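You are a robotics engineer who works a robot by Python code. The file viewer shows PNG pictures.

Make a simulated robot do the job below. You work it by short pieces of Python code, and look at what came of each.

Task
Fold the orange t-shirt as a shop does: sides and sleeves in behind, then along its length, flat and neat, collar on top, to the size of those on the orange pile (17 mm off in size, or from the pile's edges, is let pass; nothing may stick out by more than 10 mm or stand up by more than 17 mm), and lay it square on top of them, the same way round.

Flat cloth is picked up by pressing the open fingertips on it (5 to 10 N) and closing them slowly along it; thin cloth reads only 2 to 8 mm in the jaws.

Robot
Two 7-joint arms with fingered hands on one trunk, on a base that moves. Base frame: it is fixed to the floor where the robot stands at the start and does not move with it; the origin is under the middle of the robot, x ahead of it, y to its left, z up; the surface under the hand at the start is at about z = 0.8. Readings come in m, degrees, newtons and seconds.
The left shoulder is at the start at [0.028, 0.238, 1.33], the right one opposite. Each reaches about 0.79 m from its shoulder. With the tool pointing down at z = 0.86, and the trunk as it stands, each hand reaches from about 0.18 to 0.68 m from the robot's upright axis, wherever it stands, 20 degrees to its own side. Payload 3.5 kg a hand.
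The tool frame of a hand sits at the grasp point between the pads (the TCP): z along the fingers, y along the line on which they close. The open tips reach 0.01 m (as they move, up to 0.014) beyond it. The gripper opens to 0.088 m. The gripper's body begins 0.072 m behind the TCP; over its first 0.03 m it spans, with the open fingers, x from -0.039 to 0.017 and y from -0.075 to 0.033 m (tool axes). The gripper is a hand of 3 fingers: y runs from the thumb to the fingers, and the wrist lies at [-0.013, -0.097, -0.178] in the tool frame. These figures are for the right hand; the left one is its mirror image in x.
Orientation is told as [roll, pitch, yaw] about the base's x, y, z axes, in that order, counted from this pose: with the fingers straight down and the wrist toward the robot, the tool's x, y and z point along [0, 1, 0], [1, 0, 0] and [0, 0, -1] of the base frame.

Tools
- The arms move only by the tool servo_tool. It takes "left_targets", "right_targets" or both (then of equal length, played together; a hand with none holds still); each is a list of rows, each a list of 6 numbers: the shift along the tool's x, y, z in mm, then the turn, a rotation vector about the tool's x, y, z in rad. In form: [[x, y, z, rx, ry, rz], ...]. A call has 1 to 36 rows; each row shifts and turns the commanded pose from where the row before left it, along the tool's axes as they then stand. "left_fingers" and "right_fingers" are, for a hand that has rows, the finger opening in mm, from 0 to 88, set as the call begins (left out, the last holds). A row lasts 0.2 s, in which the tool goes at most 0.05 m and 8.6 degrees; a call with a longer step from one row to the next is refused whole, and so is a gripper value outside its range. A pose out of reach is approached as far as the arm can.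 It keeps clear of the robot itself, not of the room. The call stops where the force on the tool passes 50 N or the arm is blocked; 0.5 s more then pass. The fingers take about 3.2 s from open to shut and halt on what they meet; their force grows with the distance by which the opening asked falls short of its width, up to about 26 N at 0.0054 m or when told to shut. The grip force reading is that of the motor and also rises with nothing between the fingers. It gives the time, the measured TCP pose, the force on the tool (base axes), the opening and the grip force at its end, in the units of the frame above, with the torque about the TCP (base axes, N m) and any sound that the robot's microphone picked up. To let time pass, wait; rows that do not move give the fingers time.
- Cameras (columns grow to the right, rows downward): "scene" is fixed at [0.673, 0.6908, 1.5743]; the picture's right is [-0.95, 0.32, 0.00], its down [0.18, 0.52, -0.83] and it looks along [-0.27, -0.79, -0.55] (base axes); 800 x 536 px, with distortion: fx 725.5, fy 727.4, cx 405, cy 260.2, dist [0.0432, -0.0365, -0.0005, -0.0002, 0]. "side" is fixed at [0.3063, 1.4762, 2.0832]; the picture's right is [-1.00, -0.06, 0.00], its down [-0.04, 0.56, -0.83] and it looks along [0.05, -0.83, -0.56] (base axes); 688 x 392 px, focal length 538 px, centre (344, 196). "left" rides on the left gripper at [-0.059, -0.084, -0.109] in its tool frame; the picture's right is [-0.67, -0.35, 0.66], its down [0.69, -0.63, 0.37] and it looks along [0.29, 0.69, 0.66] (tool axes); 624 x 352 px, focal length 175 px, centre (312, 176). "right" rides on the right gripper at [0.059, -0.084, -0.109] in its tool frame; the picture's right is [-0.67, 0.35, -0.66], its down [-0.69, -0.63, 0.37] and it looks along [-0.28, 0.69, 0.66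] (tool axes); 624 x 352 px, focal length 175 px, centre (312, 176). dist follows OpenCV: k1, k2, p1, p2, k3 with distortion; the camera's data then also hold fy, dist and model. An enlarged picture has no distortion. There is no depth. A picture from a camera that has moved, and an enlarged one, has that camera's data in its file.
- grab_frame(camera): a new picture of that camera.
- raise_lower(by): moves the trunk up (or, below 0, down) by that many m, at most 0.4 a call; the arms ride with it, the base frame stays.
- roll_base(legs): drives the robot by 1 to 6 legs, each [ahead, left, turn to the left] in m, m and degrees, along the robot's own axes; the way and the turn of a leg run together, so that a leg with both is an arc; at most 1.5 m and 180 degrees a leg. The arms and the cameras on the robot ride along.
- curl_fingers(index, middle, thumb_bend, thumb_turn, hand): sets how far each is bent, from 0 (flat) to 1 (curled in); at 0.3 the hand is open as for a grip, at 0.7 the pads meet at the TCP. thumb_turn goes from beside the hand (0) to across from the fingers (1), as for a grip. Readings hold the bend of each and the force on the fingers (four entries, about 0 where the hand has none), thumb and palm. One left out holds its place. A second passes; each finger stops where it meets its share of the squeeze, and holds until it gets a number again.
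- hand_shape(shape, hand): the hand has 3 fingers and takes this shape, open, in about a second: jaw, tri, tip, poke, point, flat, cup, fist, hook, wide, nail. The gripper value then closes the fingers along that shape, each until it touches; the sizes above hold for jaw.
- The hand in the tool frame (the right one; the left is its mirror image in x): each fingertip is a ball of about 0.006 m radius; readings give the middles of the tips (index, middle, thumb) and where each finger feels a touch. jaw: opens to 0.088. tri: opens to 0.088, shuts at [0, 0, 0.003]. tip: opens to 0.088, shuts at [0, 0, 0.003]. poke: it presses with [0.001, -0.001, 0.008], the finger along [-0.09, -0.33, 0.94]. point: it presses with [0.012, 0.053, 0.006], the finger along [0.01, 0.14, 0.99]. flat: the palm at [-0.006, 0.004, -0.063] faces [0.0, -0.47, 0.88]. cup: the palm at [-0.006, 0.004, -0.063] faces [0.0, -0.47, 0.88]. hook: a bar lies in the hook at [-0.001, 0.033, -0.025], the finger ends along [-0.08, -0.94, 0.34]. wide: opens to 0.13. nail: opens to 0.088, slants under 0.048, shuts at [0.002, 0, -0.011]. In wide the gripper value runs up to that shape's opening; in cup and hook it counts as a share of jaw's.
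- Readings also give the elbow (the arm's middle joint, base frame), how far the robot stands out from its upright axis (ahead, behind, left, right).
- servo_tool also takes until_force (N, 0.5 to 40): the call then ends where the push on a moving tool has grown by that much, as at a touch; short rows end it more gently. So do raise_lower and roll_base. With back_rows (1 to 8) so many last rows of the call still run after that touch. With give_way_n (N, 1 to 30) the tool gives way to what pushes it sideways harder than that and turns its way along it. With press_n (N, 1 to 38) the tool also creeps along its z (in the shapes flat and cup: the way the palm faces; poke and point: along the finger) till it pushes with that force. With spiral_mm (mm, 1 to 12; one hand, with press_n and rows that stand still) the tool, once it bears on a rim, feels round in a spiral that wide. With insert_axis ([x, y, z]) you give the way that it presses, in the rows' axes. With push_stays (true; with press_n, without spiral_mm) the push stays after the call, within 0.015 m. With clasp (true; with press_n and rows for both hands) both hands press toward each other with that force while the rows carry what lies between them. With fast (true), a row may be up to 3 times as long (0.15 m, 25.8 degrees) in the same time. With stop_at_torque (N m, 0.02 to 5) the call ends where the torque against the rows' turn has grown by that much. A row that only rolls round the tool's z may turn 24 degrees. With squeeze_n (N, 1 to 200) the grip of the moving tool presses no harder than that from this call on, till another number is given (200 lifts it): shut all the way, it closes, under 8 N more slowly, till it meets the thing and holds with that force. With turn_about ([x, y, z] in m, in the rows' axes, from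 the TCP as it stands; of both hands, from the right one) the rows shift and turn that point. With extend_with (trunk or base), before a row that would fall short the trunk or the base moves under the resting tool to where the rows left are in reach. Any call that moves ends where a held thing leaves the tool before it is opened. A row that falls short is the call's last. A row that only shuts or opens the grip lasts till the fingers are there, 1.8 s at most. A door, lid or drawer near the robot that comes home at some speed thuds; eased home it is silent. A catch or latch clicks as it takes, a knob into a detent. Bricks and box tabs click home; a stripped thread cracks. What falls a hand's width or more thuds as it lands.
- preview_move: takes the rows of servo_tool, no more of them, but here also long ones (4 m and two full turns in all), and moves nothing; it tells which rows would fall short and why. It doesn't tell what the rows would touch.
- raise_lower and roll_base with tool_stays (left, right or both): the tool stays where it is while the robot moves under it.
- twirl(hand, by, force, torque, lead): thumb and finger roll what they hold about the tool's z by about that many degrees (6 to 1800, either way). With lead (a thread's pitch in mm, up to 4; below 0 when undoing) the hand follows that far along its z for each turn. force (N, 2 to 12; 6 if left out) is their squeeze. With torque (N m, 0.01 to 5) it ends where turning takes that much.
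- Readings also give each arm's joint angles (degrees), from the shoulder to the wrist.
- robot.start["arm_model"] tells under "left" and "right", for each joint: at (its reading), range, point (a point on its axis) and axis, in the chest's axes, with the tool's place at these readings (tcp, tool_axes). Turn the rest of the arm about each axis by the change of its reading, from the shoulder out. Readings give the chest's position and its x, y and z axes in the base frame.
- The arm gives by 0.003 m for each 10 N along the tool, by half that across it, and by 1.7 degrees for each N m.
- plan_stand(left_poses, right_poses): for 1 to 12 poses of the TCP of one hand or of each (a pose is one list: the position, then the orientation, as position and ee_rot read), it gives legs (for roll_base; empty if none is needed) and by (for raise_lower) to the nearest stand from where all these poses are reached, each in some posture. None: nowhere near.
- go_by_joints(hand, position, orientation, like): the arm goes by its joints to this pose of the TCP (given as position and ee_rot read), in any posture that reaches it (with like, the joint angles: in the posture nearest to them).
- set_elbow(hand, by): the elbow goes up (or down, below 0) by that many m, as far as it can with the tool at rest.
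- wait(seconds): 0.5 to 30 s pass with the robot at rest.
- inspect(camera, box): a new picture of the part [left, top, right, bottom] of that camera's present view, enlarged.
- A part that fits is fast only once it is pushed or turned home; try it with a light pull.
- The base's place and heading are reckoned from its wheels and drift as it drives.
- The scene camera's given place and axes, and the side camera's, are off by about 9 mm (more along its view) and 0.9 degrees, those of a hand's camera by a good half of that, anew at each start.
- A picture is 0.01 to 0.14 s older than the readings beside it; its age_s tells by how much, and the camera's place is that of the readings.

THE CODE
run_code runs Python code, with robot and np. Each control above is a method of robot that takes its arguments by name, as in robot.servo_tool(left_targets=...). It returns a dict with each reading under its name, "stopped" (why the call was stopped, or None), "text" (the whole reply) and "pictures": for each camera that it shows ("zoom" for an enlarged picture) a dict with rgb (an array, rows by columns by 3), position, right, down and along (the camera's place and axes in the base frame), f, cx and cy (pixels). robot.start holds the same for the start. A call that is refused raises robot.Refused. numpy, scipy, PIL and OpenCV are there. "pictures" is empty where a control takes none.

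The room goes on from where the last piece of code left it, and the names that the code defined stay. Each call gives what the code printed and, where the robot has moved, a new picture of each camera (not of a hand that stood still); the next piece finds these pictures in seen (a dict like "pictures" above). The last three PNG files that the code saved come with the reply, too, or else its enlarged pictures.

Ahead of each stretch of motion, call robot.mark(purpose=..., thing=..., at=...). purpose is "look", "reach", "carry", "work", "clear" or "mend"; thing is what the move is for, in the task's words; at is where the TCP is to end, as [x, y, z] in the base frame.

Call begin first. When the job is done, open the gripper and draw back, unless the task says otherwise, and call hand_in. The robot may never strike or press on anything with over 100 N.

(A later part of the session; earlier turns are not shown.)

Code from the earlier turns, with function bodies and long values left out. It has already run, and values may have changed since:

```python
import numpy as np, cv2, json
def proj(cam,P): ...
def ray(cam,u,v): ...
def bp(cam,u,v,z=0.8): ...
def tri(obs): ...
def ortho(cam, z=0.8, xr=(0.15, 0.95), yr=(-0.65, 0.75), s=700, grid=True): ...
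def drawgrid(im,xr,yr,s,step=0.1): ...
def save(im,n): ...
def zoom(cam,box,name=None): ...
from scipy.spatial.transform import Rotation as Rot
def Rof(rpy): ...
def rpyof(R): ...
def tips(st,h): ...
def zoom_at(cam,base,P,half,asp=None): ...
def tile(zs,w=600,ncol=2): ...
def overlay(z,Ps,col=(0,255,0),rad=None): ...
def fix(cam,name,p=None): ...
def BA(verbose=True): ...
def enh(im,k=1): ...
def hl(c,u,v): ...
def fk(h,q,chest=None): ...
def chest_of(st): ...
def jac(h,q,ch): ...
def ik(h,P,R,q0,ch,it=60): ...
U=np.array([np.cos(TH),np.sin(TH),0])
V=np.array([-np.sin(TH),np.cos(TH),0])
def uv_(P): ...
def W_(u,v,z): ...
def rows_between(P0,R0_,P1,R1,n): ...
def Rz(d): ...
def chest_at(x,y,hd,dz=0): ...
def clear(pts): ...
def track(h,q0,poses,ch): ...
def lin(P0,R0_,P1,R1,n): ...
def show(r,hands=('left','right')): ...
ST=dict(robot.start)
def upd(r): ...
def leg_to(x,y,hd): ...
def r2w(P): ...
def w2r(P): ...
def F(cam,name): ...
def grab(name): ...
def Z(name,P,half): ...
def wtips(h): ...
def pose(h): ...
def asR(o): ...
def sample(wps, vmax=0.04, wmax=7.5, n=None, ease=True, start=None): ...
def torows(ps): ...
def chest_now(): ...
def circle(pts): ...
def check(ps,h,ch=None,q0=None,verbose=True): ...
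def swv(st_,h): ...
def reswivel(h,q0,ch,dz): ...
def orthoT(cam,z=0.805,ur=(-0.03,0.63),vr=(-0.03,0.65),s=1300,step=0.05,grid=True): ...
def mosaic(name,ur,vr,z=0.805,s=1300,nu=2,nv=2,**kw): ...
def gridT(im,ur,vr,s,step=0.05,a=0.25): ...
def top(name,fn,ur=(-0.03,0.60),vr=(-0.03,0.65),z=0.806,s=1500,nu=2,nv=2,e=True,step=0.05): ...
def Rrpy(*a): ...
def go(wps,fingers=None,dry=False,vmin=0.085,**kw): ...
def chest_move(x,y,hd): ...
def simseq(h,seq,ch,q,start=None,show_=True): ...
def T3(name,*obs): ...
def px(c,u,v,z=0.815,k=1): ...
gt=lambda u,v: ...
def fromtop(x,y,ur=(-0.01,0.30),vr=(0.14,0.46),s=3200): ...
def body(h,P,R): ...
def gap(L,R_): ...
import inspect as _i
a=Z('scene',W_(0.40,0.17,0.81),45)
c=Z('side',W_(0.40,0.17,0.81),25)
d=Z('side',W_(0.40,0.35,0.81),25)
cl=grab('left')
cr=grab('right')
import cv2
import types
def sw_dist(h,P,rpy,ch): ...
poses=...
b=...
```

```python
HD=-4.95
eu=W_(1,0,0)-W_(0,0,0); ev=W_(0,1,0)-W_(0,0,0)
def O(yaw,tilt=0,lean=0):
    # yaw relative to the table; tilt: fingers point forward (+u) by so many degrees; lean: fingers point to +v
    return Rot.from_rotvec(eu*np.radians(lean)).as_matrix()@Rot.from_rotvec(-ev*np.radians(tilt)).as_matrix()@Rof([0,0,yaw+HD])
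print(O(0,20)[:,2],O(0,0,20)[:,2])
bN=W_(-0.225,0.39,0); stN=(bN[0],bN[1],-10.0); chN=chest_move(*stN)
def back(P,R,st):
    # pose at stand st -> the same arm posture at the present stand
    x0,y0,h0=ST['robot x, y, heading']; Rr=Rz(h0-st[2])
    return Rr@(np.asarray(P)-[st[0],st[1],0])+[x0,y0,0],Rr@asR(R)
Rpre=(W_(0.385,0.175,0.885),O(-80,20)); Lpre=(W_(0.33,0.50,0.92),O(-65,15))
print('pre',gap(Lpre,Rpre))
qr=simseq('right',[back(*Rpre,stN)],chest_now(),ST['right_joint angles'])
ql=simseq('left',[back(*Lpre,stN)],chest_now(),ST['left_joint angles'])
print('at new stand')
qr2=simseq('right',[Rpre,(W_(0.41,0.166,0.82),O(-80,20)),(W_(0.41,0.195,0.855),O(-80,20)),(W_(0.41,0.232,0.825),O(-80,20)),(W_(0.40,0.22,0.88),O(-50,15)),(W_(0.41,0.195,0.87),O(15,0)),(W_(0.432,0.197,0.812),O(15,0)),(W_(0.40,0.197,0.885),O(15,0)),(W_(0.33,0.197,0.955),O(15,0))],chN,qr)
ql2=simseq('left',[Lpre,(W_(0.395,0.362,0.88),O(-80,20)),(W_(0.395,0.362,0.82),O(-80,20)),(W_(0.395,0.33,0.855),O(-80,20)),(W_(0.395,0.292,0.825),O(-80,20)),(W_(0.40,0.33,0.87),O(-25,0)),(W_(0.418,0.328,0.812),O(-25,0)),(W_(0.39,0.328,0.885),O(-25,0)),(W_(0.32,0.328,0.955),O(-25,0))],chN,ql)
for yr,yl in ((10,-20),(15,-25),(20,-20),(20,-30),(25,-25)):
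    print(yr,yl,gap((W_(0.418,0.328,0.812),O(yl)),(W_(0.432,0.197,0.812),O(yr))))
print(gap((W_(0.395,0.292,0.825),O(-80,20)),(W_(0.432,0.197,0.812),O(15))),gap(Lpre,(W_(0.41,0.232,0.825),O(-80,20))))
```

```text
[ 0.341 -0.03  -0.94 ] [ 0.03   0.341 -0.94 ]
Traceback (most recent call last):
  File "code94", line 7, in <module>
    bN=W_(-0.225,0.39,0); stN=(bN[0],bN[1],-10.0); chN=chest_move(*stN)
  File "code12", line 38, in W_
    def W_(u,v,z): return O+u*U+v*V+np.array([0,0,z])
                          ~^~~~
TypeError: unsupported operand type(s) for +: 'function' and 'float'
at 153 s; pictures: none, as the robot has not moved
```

```python
OT=O
O=poses['Rflap'][1]-0.405*U-0.158*V-np.array([0,0,0.82]); print(O,U,V)
bN=W_(-0.225,0.39,0); stN=(bN[0],bN[1],-10.0); chN=chest_move(*stN)
def back(P,R,st):
    x0,y0,h0=ST['robot x, y, heading']; Rr=Rz(h0-st[2])
    return Rr@(np.asarray(P)-[st[0],st[1],0])+[x0,y0,0],Rr@asR(R)
Rpre=(W_(0.385,0.175,0.885),OT(-80,20)); Lpre=(W_(0.33,0.50,0.92),OT(-65,15))
print('pre',gap(Lpre,Rpre))
qr=simseq('right',[back(*Rpre,stN)],chest_now(),ST['right_joint angles'])
ql=simseq('left',[back(*Lpre,stN)],chest_now(),ST['left_joint angles'])
print('at new stand')
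qr2=simseq('right',[Rpre,(W_(0.41,0.166,0.82),OT(-80,20)),(W_(0.41,0.195,0.855),OT(-80,20)),(W_(0.41,0.232,0.825),OT(-80,20)),(W_(0.40,0.22,0.88),OT(-50,15)),(W_(0.41,0.195,0.87),OT(15,0)),(W_(0.432,0.197,0.812),OT(15,0)),(W_(0.40,0.197,0.885),OT(15,0)),(W_(0.33,0.197,0.955),OT(15,0))],chN,qr)
ql2=simseq('left',[Lpre,(W_(0.395,0.362,0.88),OT(-80,20)),(W_(0.395,0.362,0.82),OT(-80,20)),(W_(0.395,0.33,0.855),OT(-80,20)),(W_(0.395,0.292,0.825),OT(-80,20)),(W_(0.40,0.33,0.87),OT(-25,0)),(W_(0.418,0.328,0.812),OT(-25,0)),(W_(0.39,0.328,0.885),OT(-25,0)),(W_(0.32,0.328,0.955),OT(-25,0))],chN,ql)
for yr,yl in ((10,-20),(15,-25),(20,-20),(20,-30),(25,-25)):
    print(yr,yl,gap((W_(0.418,0.328,0.812),OT(yl)),(W_(0.432,0.197,0.812),OT(yr))))
print(gap((W_(0.395,0.292,0.825),OT(-80,20)),(W_(0.432,0.197,0.812),OT(15))),gap(Lpre,(W_(0.41,0.232,0.825),OT(-80,20))))
```

```text
[ 0.19  -0.364  0.   ] [ 0.996 -0.086  0.   ] [0.086 0.996 0.   ]
pre (0.158, (7, 13))
   r [0.335 0.265] 0.885 [ 20.  -3. -94.] q [  51.   -1.  -10.   70.    8. -120.  137.] err 0.0000 lim 22 el(u,v,z) [-0.011  0.317] 0.97 minv 0.160 sw 10
   l [0.327 0.595] 0.92 [ 14.  -6. -79.] q [ 49.  54. -41. 104.  81. -62.   2.] err 0.0000 lim 22 el(u,v,z) [0.112 0.938] 1.06 minv 0.891 sw -70
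at new stand
   r [0.385 0.175] 0.885 [ 20.  -3. -86.] q [  51.   -1.  -10.   70.    8. -120.  137.] err 0.0000 lim 22 el(u,v,z) [0.035 0.177] 0.97 minv 0.177 sw 10
   r [0.41  0.166] 0.82 [ 20.  -3. -86.] q [  55.    2.  -15.   52.    6. -103.  139.] err 0.0000 lim 23 el(u,v,z) [0.05  0.167] 0.98 minv 0.167 sw 19
   r [0.41  0.195] 0.855 [ 20.  -3. -86.] q [  57.   -1.  -13.   54.    7. -110.  141.] err 0.0000 lim 22 el(u,v,z) [0.054 0.186] 0.99 minv 0.176 sw 15
   r [0.41  0.232] 0.825 [ 20.  -3. -86.] q [  60.   -5.  -16.   43.    4. -104.  146.] err 0.0001 lim 18 el(u,v,z) [0.059 0.21 ] 1.00 minv 0.197 sw 17
   r [0.4  0.22] 0.88 [ 12. -10. -56.] q [  51.    5.  -23.   72.   14. -106.  112.] err 0.0000 lim 20 el(u,v,z) [0.039 0.152] 0.97 minv 0.152 sw 24
   r [0.41  0.195] 0.87 [ 0.  0. 10.] q [ 56.  27. -31.  68.  60. -76.  33.] err 0.0000 lim 31 el(u,v,z) [0.055 0.051] 1.02 minv 0.051 sw 47
   r [0.432 0.197] 0.812 [ 0.  0. 10.] q [ 59.  21. -33.  50.  56. -61.  22.] err 0.0000 lim 44 el(u,v,z) [0.066 0.084] 1.02 minv 0.060 sw 47
   r [0.4   0.197] 0.885 [ 0.  0. 10.] q [ 56.  28. -30.  73.  61. -80.  37.] err 0.0000 lim 47 el(u,v,z) [0.051 0.044] 1.02 minv 0.044 sw 47
   r [0.33  0.197] 0.955 [ 0.  0. 10.] q [  52.   36.  -27.   99.   72. -100.   55.] err 0.0000 lim 45 el(u,v,z) [0.029 0.002] 1.02 minv 0.002 sw 49
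   l [0.33 0.5 ] 0.92 [ 14.  -6. -71.] q [ 49.  54. -41. 104.  81. -62.   2.] err 0.0000 lim 40 el(u,v,z) [0.068 0.809] 1.06 minv 0.809 sw -70
   l [0.395 0.362] 0.88 [ 20.  -3. -86.] q [ 63.  28. -49.  71.  81. -58. -23.] err 0.0000 lim 44 el(u,v,z) [0.13  0.666] 1.04 minv 0.666 sw -62
   l [0.395 0.362] 0.82 [ 20.  -3. -86.] q [ 60.  24. -50.  63.  79. -51. -32.] err 0.0000 lim 47 el(u,v,z) [0.118 0.651] 1.02 minv 0.651 sw -60
   l [0.395 0.33 ] 0.855 [ 20.  -3. -86.] q [ 64.  22. -50.  63.  78. -54. -25.] err 0.0000 lim 45 el(u,v,z) [0.129 0.632] 1.03 minv 0.632 sw -60
   l [0.395 0.292] 0.825 [ 20.  -3. -86.] q [ 66.  13. -51.  51.  76. -49. -30.] err 0.0000 lim 36 el(u,v,z) [0.125 0.587] 1.03 minv 0.587 sw -58
   l [0.4  0.33] 0.87 [  0.   0. -30.] q [ 65.  15. -45.  63.  54. -76.  53.] err 0.0000 lim 37 el(u,v,z) [0.128 0.598] 1.03 minv 0.592 sw -52
   l [0.418 0.328] 0.812 [  0.   0. -30.] q [ 67.   9. -47.  46.  50. -60.  43.] err 0.0000 lim 32 el(u,v,z) [0.122 0.568] 1.03 minv 0.568 sw -54
   l [0.39  0.328] 0.885 [  0.   0. -30.] q [ 65.  16. -44.  68.  55. -80.  56.] err 0.0001 lim 35 el(u,v,z) [0.128 0.603] 1.03 minv 0.584 sw -52
   l [0.32  0.328] 0.955 [  0.   0. -30.] q [  63.   19.  -41.   92.   64. -105.   74.] err 0.0000 lim 40 el(u,v,z) [0.127 0.625] 1.03 minv 0.612 sw -50
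10 -20 (0.012, (14, 14))
15 -25 (0.029, (14, 14))
20 -20 (0.028, (14, 14))
20 -30 (0.047, (14, 14))
25 -25 (0.046, (14, 14))
(0.032, (7, 14)) (0.085, (5, 13))
at 153 s; pictures: none, as the robot has not moved
```

```python
c=Z('side',W_(0.06,0.255,0.81),45)
save(cv2.resize(enh(c['rgb']),None,fx=1.8,fy=1.8,interpolation=cv2.INTER_CUBIC),'o1.png')
d=Z('left',W_(0.06,0.255,0.81),75)
save(cv2.resize(enh(d['rgb']),None,fx=2,fy=2,interpolation=cv2.INTER_CUBIC),'o2.png')
e=Z('scene',W_(0.24,0.52,0.82),85)
save(cv2.resize(enh(e['rgb']),None,fx=1.5,fy=1.5,interpolation=cv2.INTER_CUBIC),'o3.png')
```

```text
at 153 s; pictures: o1.png, o2.png, o3.png
```

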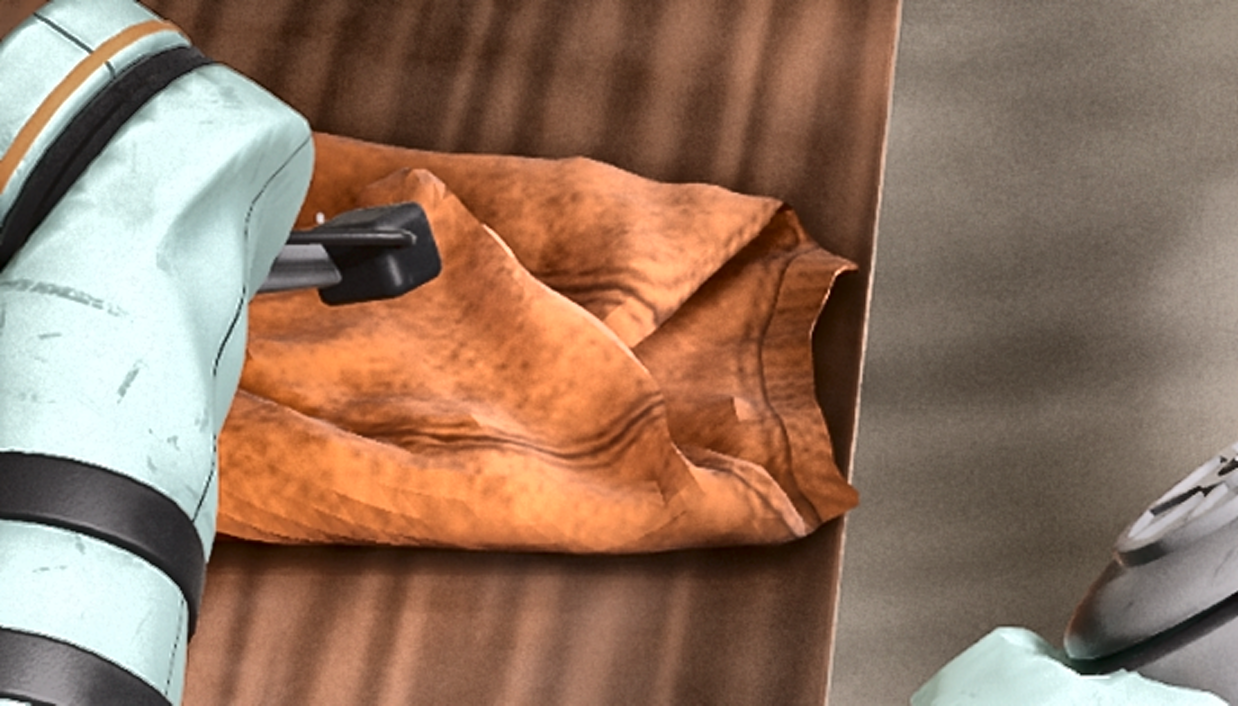

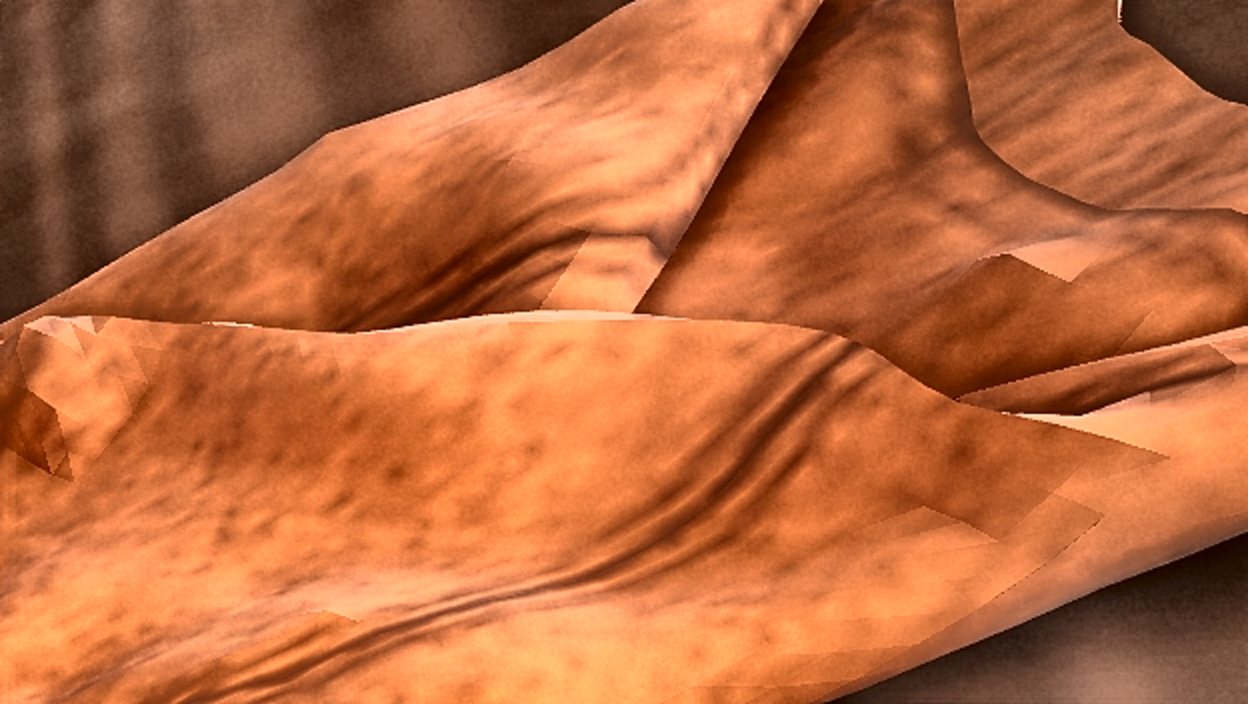

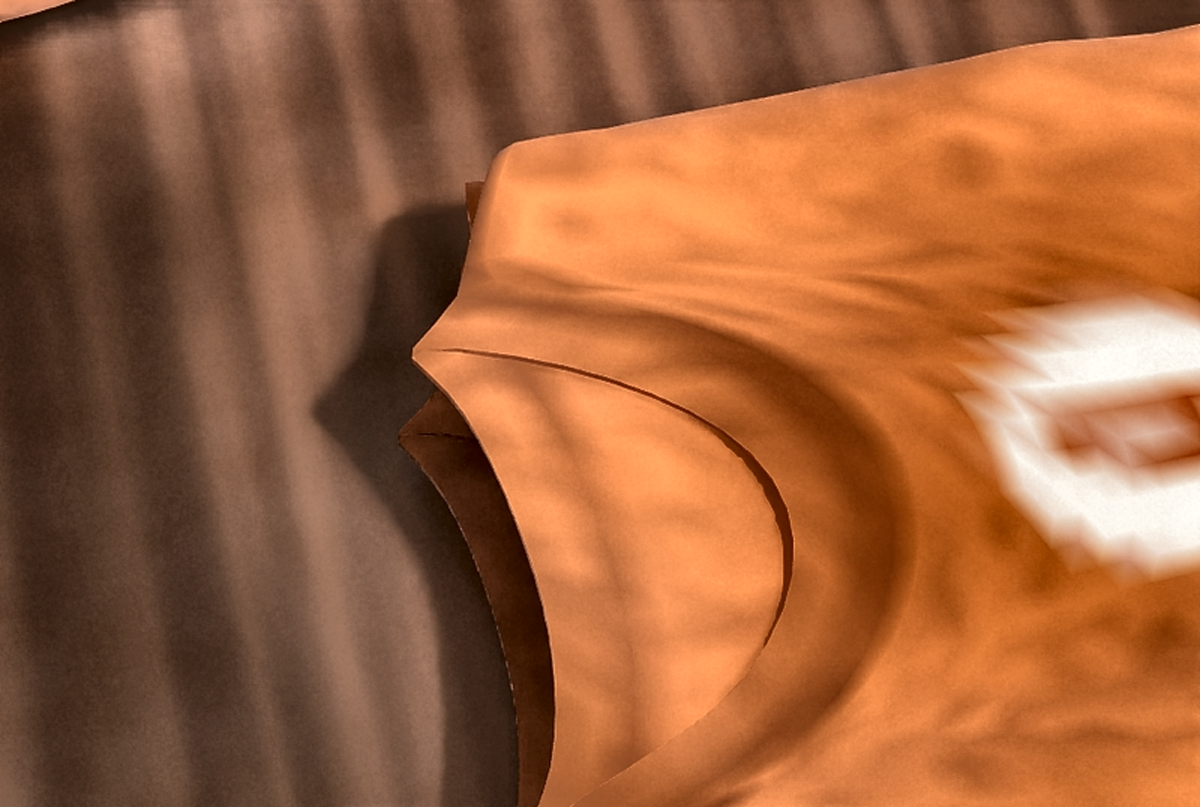

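```python
Lw=(W_(0.29,0.52,0.93),OT(-60,15))
wp={'right':[(W_(0.10,0.25,0.89),OT(-75)),(W_(0.066,0.257,0.85),OT(-88)),(W_(0.066,0.257,0.815),OT(-88))],
    'left':[(W_(0.28,0.52,0.935),OT(-58,14)),Lw,Lw]}
sp=go(wp,dry=True)
print(min(gap(a,b)[0] for a,b in zip(sp['left'],sp['right'])))
q=simseq('right',wp['right']+[(W_(0.016,0.257,0.813),OT(-88)),(W_(0.03,0.257,0.88),OT(-88)),(W_(0.33,0.18,0.885),OT(-80,20)),(W_(0.36,0.166,0.82),OT(-80,20)),(W_(0.36,0.232,0.825),OT(-80,20)),(W_(0.36,0.197,0.87),OT(5)),(W_(0.382,0.197,0.812),OT(5)),(W_(0.28,0.197,0.955),OT(5))],chest_now(),ST['right_joint angles'])
q=simseq('left',[Lw,(W_(0.345,0.362,0.82),OT(-80,20)),(W_(0.345,0.292,0.825),OT(-80,20)),(W_(0.35,0.33,0.87),OT(-35,0)),(W_(0.368,0.328,0.812),OT(-35,0)),(W_(0.27,0.328,0.955),OT(-35,0))],chest_now(),ST['left_joint angles'])
```

```text
right rows 14 maxerr 0.0000 end q [   8.   -4.  -15.  120.   19. -153.  134.] elbow [ 0.012 -0.004  0.868] min elbow v 0.153 worst-case v 0.060 swivel end -4
left rows 14 maxerr 0.0001 end q [ 53.  43. -46. 111.  61. -77.  39.] elbow [0.396 0.503 1.036] min elbow v 0.875 worst-case v 0.483 swivel end -65
['every row is in reach', 'left fingertips at the last pose, as now bent (base frame): [[0.53, 0.106, 0.93], [0.542, 0.112, 0.933], [0.514, 0.152, 0.925]]', 'right fingertips at the last pose, as now bent (base frame): [[0.281, -0.138, 0.812], [0.266, -0.137, 0.812], [0.279, -0.089, 0.812]]']
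0.15
   r [0.1  0.25] 0.89 [  0.   0. -80.] q [  18.   -6.   -9.  125.   26. -162.  120.] err 0.0001 lim 2 el(u,v,z) [-0.154  0.345] 0.88 minv 0.156 sw -4
   r [0.066 0.257] 0.85 [  0.   0. -93.] q [  10.   -8.  -12.  124.   18. -159.  131.] err 0.0000 lim 4 el(u,v,z) [-0.192  0.363] 0.87 minv 0.354 sw -8
   r [0.066 0.257] 0.815 [  0.   0. -93.] q [   8.   -4.  -15.  120.   19. -153.  134.] err 0.0000 lim 8 el(u,v,z) [-0.209  0.343] 0.87 minv 0.343 sw -4
   r [0.016 0.257] 0.813 [  0.   0. -93.] q [  -1.   -2.  -18.  129.   18. -153.  134.] err 0.0000 lim 11 el(u,v,z) [-0.259  0.343] 0.87 minv 0.343 sw -5
   r [0.03  0.257] 0.88 [  0.   0. -93.] q [   7.  -13.  -13.  134.   13. -162.  123.] err 0.0000 lim 2 el(u,v,z) [-0.205  0.39 ] 0.88 minv 0.357 sw -14
   r [0.33 0.18] 0.885 [ 20.  -3. -86.] q [  47.   15.  -13.   77.   21. -111.  125.] err 0.0000 lim 5 el(u,v,z) [-0.032  0.233] 0.96 minv 0.233 sw 25
   r [0.36  0.166] 0.82 [ 20.  -3. -86.] q [ 52.  17. -21.  57.  16. -91. 126.] err 0.0000 lim 39 el(u,v,z) [-0.014  0.232] 0.98 minv 0.230 sw 33
   r [0.36  0.232] 0.825 [ 20.  -3. -86.] q [ 52.  10. -21.  59.  14. -99. 132.] err 0.0000 lim 33 el(u,v,z) [-0.01   0.267] 0.98 minv 0.243 sw 28
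   r [0.36  0.197] 0.87 [0. 0. 0.] q [ 58.  36. -34.  63.  69. -68.  25.] err 0.0000 lim 35 el(u,v,z) [-0.021  0.149] 1.04 minv 0.149 sw 56
   r [0.382 0.197] 0.812 [0. 0. 0.] q [ 61.  28. -35.  43.  67. -55.  11.] err 0.0001 lim 41 el(u,v,z) [0.003 0.189] 1.04 minv 0.160 sw 54
   r [0.28  0.197] 0.955 [0. 0. 0.] q [ 51.  51. -30.  94.  79. -85.  44.] err 0.0001 lim 50 el(u,v,z) [-0.079  0.086] 1.06 minv 0.086 sw 62
   l [0.29 0.52] 0.93 [ 13.  -7. -66.] q [ 53.  43. -46. 111.  61. -77.  39.] err 0.0000 lim 24 el(u,v,z) [0.13  0.881] 1.04 minv 0.878 sw -65
   l [0.345 0.362] 0.82 [ 20.  -3. -86.] q [ 67.  12. -59.  55.  63. -46.  -7.] err 0.0001 lim 35 el(u,v,z) [0.136 0.704] 1.03 minv 0.704 sw -64
   l [0.345 0.292] 0.825 [ 20.  -3. -86.] q [ 79.  -8. -54.  19.  73. -37. -28.] err 0.0002 lim 15 el(u,v,z) [0.096 0.594] 1.07 minv 0.594 sw -60
   l [0.35 0.33] 0.87 [  0.   0. -40.] q [ 77.   3. -55.  43.  56. -65.  53.] err 0.0001 lim 19 el(u,v,z) [0.129 0.64 ] 1.07 minv 0.609 sw -62
   l [0.368 0.328] 0.812 [  0.   0. -40.] q [ 83. -11. -68.   6.  74. -41.  29.] err 0.0083 lim 4 el(u,v,z) [0.101 0.598] 1.08 minv 0.598 sw -78
   l [0.27  0.328] 0.955 [  0.   0. -40.] q [102. -17. -21.   4.  47. -77.  42.] err 0.0661 lim 2 el(u,v,z) [0.065 0.537] 1.18 minv 0.537 sw 143
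at 153 s; pictures: scene, side
```

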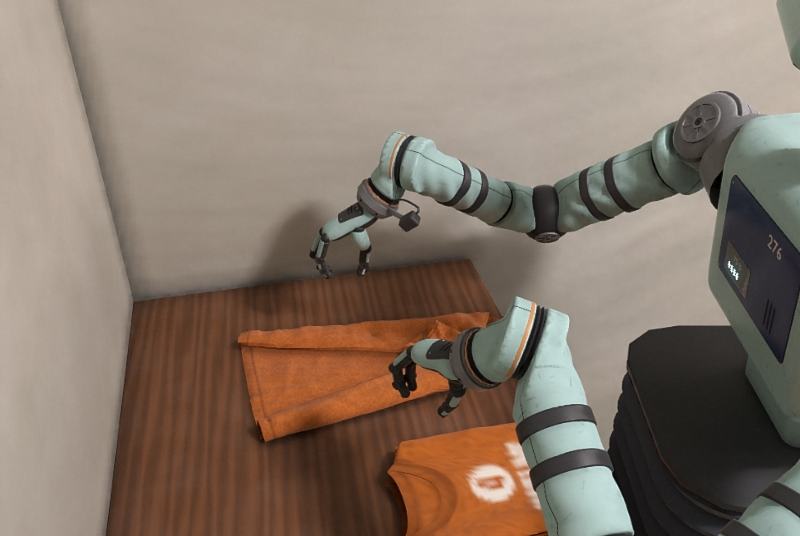

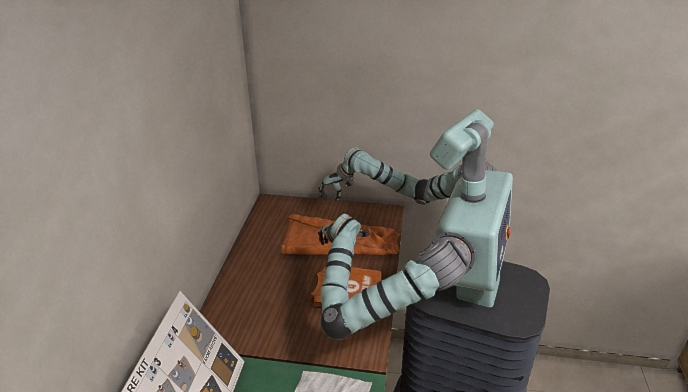

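```python
wp={'left':[(W_(0.10,0.30,0.90),OT(-80)),(W_(0.066,0.257,0.85),OT(-89)),(W_(0.066,0.257,0.8145),OT(-89))],
    'right':[(W_(0.31,0.18,0.915),OT(-55,13)),(W_(0.325,0.175,0.905),OT(-70,18)),(W_(0.33,0.175,0.90),OT(-78,20))]}
sp=go(wp,dry=True)
print([gap(a,b)[0] for a,b in zip(sp['left'],sp['right'])])
q=simseq('left',wp['left']+[(W_(0.016,0.257,0.813),OT(-89)),(W_(0.03,0.27,0.88),OT(-88)),(W_(0.25,0.45,0.92),OT(-70,15))],chest_now(),ST['left_joint angles'])
q=simseq('right',wp['right'],chest_now(),ST['right_joint angles'])
```

```text
left rows 12 maxerr 0.0000 end q [ 62.  -3. -67.  73.  63. -65.  25.] elbow [0.326 0.268 0.999] min elbow v 0.641 worst-case v 0.321 swivel end -55
right rows 12 maxerr 0.0002 end q [  47.   12.   -7.   79.   16. -110.  117.] elbow [ 0.18  -0.115  0.959] min elbow v 0.154 worst-case v 0.063 swivel end 18
['left hand would fall short: row 9 (row 9: the arm would meet the other arm; short by 0.021 m and 2.0 degrees; another posture of the arm reaches the last pose; with extend_with the robot looks for a place from which the rows are in reach)', 'left fingertips at the last pose, as now bent (base frame): [[0.271, -0.136, 0.812], [0.285, -0.137, 0.812], [0.28, -0.088, 0.813]]', 'right fingertips at the last pose, as now bent (base frame): [[0.542, -0.242, 0.901], [0.528, -0.244, 0.895], [0.531, -0.194, 0.895]]']
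[0.184, 0.165, 0.133, 0.102, 0.087, 0.084, 0.074, 0.07, 0.064, 0.072, 0.075, 0.084, 0.09]
   l [0.1 0.3] 0.9 [  0.   0. -85.] q [ 67.   7. -61.  92.  68. -82.  44.] err 0.0000 lim 22 el(u,v,z) [0.121 0.679] 1.02 minv 0.679 sw -57
   l [0.066 0.257] 0.85 [  0.   0. -94.] q [ 65.  -2. -65.  78.  66. -71.  29.] err 0.0000 lim 21 el(u,v,z) [0.092 0.641] 1.01 minv 0.641 sw -55
   l [0.066 0.257] 0.814 [  0.   0. -94.] q [ 62.  -3. -67.  73.  63. -65.  25.] err 0.0000 lim 20 el(u,v,z) [0.081 0.641] 1.00 minv 0.641 sw -54
   l [0.016 0.257] 0.813 [  0.   0. -94.] q [ 60.  -5. -70.  79.  57. -69.  35.] err 0.0000 lim 18 el(u,v,z) [0.067 0.639] 0.99 minv 0.639 sw -52
   l [0.03 0.27] 0.88 [  0.   0. -93.] q [ 65.  -1. -65.  89.  65. -81.  41.] err 0.0000 lim 19 el(u,v,z) [0.093 0.645] 1.01 minv 0.642 sw -54
   l [0.25 0.45] 0.92 [ 14.  -5. -76.] q [ 58.  33. -52. 107.  61. -79.  37.] err 0.0000 lim 26 el(u,v,z) [0.143 0.824] 1.03 minv 0.664 sw -63
   r [0.31 0.18] 0.915 [ 11.  -7. -61.] q [  43.   19.  -11.   90.   28. -109.   96.] err 0.0000 lim 42 el(u,v,z) [-0.053  0.211] 0.96 minv 0.157 sw 26
   r [0.325 0.175] 0.905 [ 17.  -6. -76.] q [  45.   15.   -9.   83.   19. -109.  110.] err 0.0000 lim 38 el(u,v,z) [-0.04   0.234] 0.96 minv 0.219 sw 21
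   r [0.33  0.175] 0.9 [ 20.  -4. -84.] q [  47.   12.   -7.   79.   16. -110.  117.] err 0.0000 lim 35 el(u,v,z) [-0.031  0.247] 0.96 minv 0.241 sw 18
at 153 s; pictures: scene, side
```

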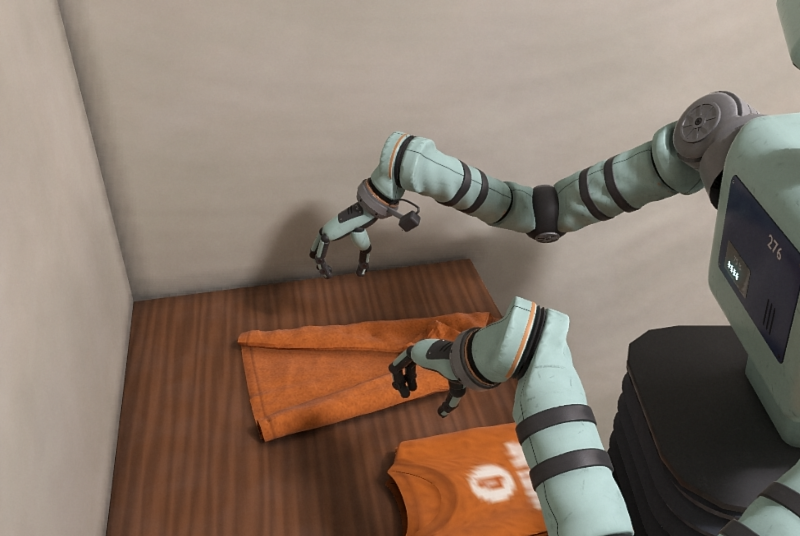

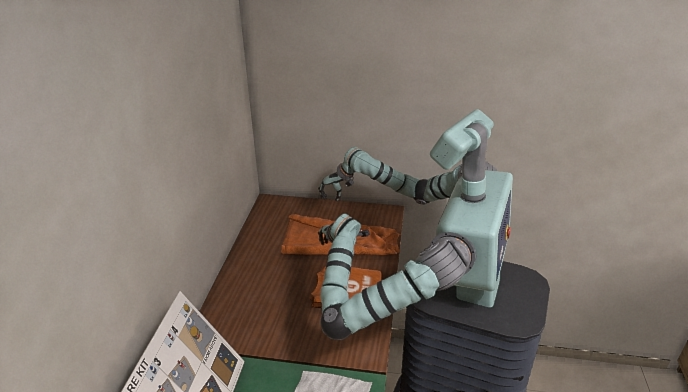

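```python
wl=[(W_(0.10,0.30,0.90),OT(-80)),(W_(0.066,0.257,0.86),OT(-89)),(W_(0.066,0.257,0.845),OT(-89))]
sp=sample({'left':wl+[(W_(0.066,0.257,0.813),OT(-89)),(W_(0.016,0.257,0.813),OT(-89))]})
pv=robot.preview_move(left_targets=torows(sp['left'])); print(pv['text'][:400])
if pv['text'].startswith('every row'):
    robot.mark(purpose='reach',thing='orange t-shirt (collar end)',at=list(W_(0.066,0.257,0.813)))
    r=go({'left':wl},fingers={'left':86})
    print([np.round(list(uv_(p))+[p[2]],4) for p in wtips('left')])
    d=Z('left',W_(0.05,0.257,0.82),130); save(cv2.resize(enh(d['rgb']),None,fx=2,fy=2,interpolation=cv2.INTER_CUBIC),'o2.png')
    e=Z('scene',W_(0.07,0.257,0.82),85); save(cv2.resize(enh(e['rgb']),None,fx=1.5,fy=1.5,interpolation=cv2.INTER_CUBIC),'o3.png')
    top('scene','o1.png',ur=(-0.08,0.5),vr=(0.08,0.45),z=0.81)
```

```text
every row is in reach
left fingertips at the last pose, as now bent (base frame): [[0.222, -0.132, 0.81], [0.236, -0.133, 0.81], [0.23, -0.083, 0.811]]
t 156.2 stopped None base [0.0017, 0.2193, -18.2] chest [0.0099, 0.217, 1.1714]
left [0.2782, -0.112, 0.8455] [0.3, -0.1, -93.9] F [-0.4, -0.2, 1.8] w 0.0814 g 0.1 ff [0.0, 0.0, 0.0, 0.0, 0.0, 0.1] q [67.0, -0.6, -67.9, 79.0, 65.8, -68.2, 31.3] el [0.344, 0.27, 1.019] el_v 0.645
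   left joints allow a turn about the tool's z of : [60.0, -50.0]
   stops so far : 1
[array([0.063, 0.21 , 0.843]), array([0.077, 0.209, 0.841]), array([0.065, 0.308, 0.844])]
at 156 s; pictures: scene, left, side, o2.png, o3.png, o1.png
```

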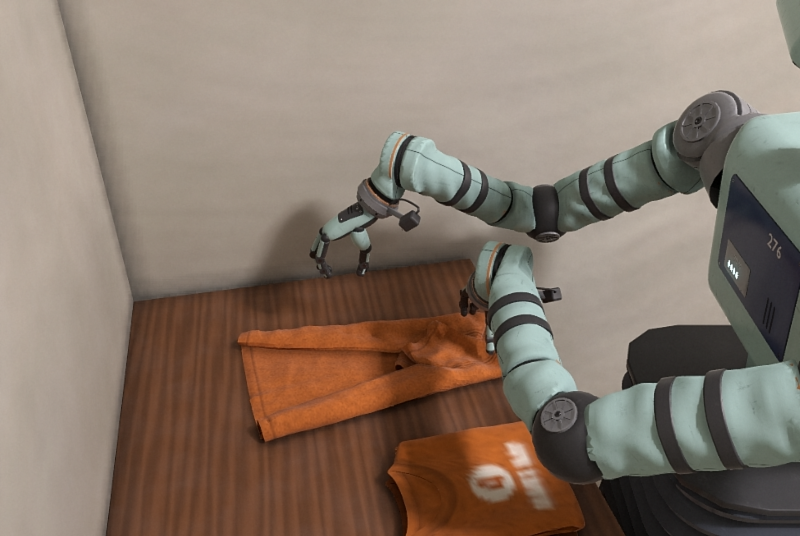

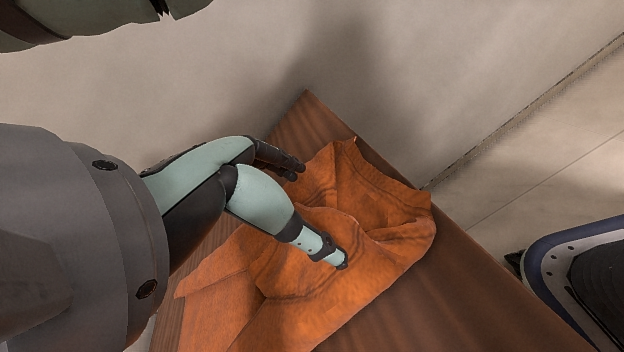

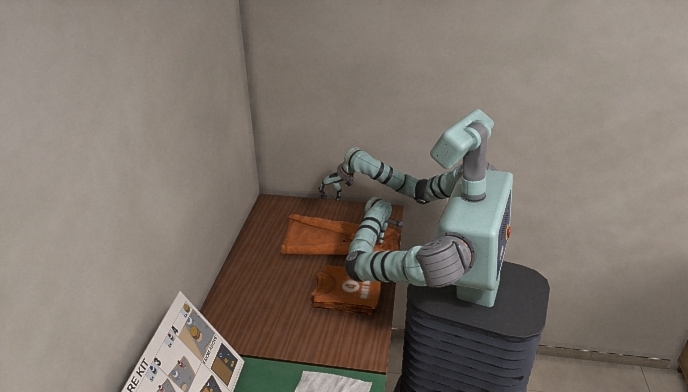

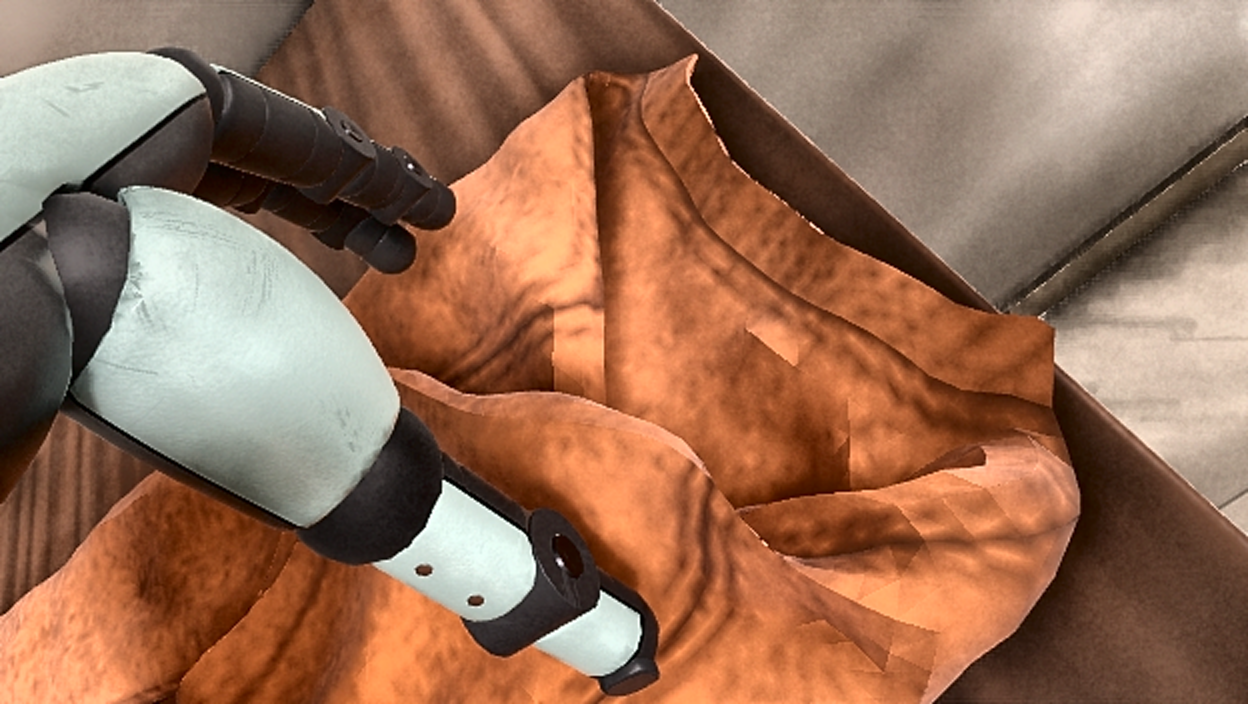

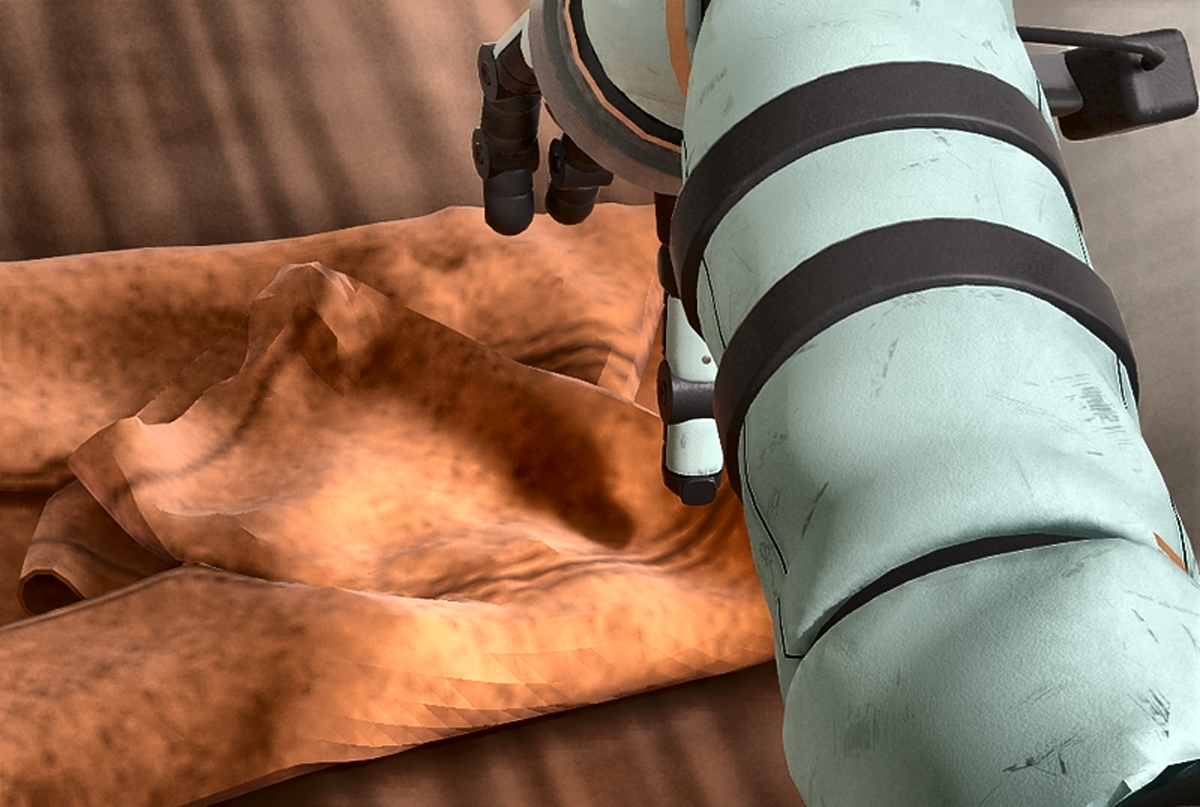

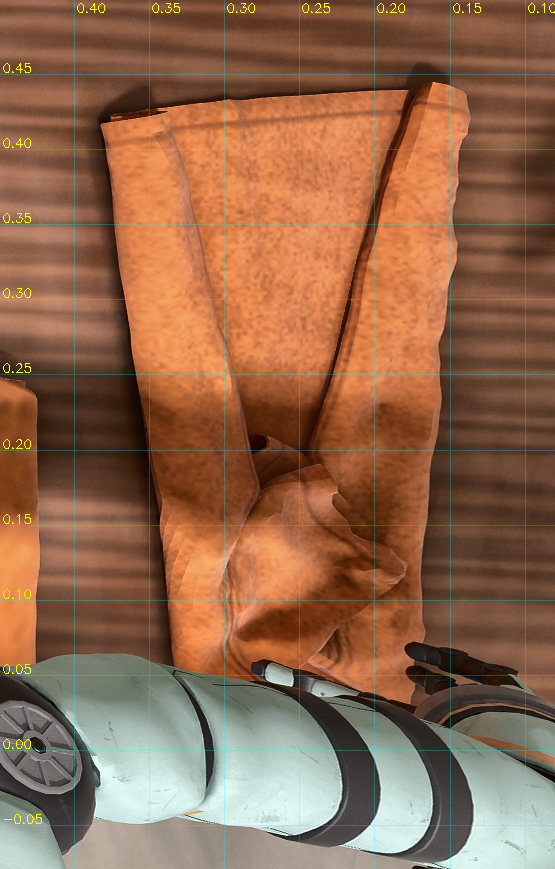

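```python
T3('seam on sleeve edge',(d,705,478,2),(c,655,390,1.8))
T3('left shoulder roll',(d,1030,445,2),(c,795,512,1.8))
T3('right shoulder corner',(d,588,73,2),(c,783,200,1.8))
T3('right neck',(d,695,55,2),(c,857,268,1.8))
T3('left neck',(d,1053,322,2),(c,858,495,1.8))
T3('patch',(d,780,345,2),(c,742,410,1.8))
T3('right seam end',(d,600,305,2),(c,660,312,1.8))
T3('pleat tip',(d,890,668,2),(c,668,510,1.8))
dd=Z('left',W_(0.15,0.257,0.82),170); save(cv2.resize(enh(dd['rgb']),None,fx=2,fy=2,interpolation=cv2.INTER_CUBIC),'o2.png')
top('left','o1.png',ur=(-0.05,0.25),vr=(0.12,0.42),z=0.812,s=2500,step=0.02)
```

```text
seam on sleeve edge [0.049 0.289] z 0.8273 [0.002 0.002]
left shoulder roll [0.009 0.307] z 0.8065 [0.001 0.001]
right shoulder corner [0.023 0.168] z 0.8023 [0.001 0.001]
right neck [0.001 0.195] z 0.8030 [0.001 0.001]
left neck [-0.007  0.294] z 0.8039 [0.001 0.001]
patch [0.027 0.27 ] z 0.8094 [0.001 0.001]
right seam end [0.052 0.238] z 0.8133 [0.001 0.001]
pleat tip [0.043 0.323] z 0.8156 [0. 0.]
at 156 s; pictures: o2.png, o1.png
```

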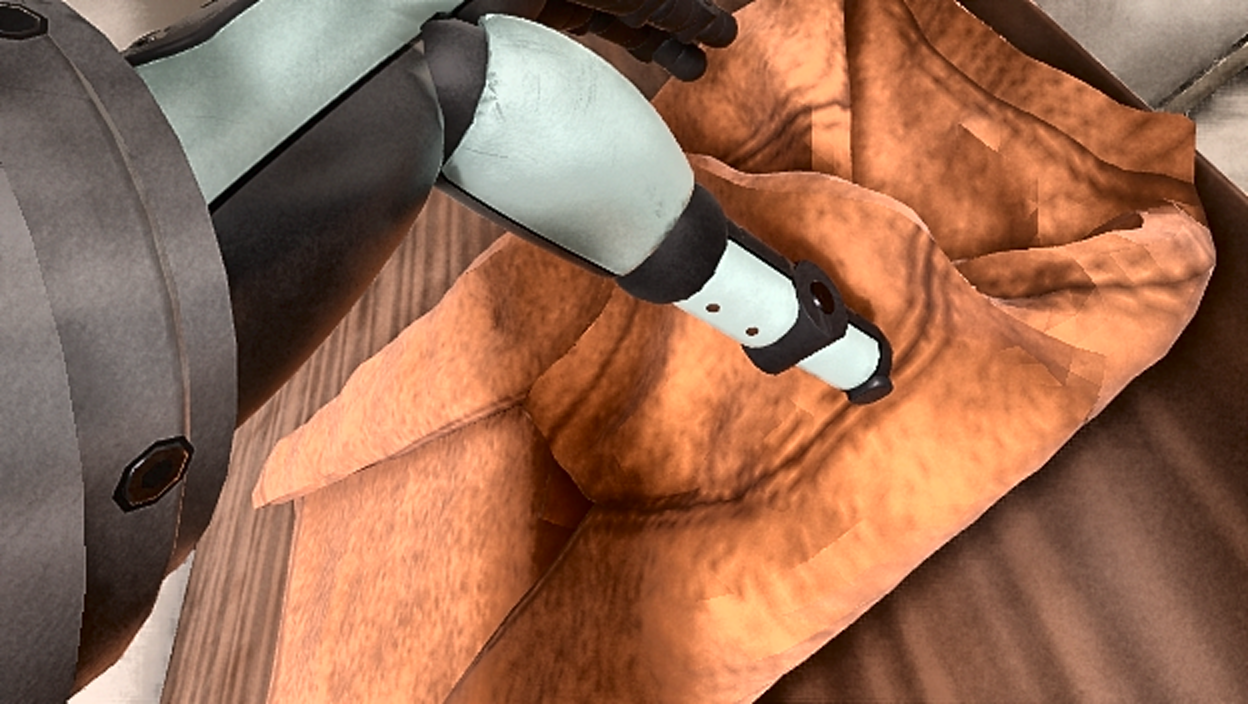

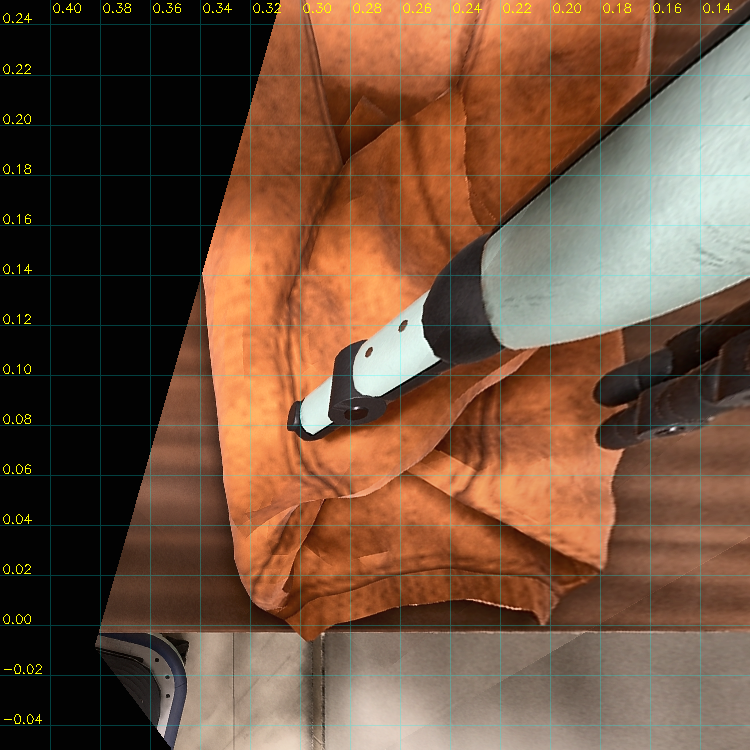

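```python
robot.mark(purpose='work',thing='orange t-shirt (draw it toward the table edge)',at=list(W_(0.014,0.254,0.8135)))
r=go({'left':[(W_(0.064,0.254,0.8135),OT(-89))]},vmax=0.012,hold=2)
ff=r['left_finger forces']; print(ff)
r=go({'left':[(W_(0.039,0.254,0.8135),OT(-89))]},vmax=0.008)
d=Z('left',W_(0.04,0.257,0.82),140); save(cv2.resize(enh(d['rgb']),None,fx=2,fy=2,interpolation=cv2.INTER_CUBIC),'o2.png')
top('scene','o1.png',ur=(-0.08,0.5),vr=(0.08,0.45),z=0.81);
```

```text
t 158.0 stopped None base [0.0017, 0.2193, -18.2] chest [0.0101, 0.2171, 1.1706]
left [0.2761, -0.1168, 0.8135] [-0.1, 0.1, -94.0] F [0.1, 1.4, 3.8] w 0.0853 g 0.0 ff [0.0, 0.1, 0.1, 0.0, 0.0, 0.1] q [69.0, -1.4, -74.3, 73.5, 65.7, -59.3, 30.0] el [0.343, 0.262, 1.024] el_v 0.637
   left_mean force : [0.22, 1.24, 3.38]
   right_mean force : [-0.58, -1.13, 0.43]
   left joints allow a turn about the tool's z of : [50.0, -50.0]
   stops so far : 1
[0.0, 0.1, 0.1, 0.0, 0.0, 0.1]
t 159.5 stopped None base [0.0017, 0.2193, -18.2] chest [0.0099, 0.2171, 1.1712]
left [0.2512, -0.1142, 0.8134] [-0.1, 0.1, -94.0] F [1.4, -0.3, 1.8] w 0.0801 g 0.1 ff [0.0, 0.0, 0.0, 0.0, 0.0, 0.0] q [70.8, -1.6, -78.6, 76.9, 63.6, -58.6, 37.3] el [0.344, 0.258, 1.031] el_v 0.633
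   left joints allow a turn about the tool's z of : [50.0, -50.0]
   stops so far : 1
at 160 s; pictures: scene, left, side, o2.png, o1.png
```

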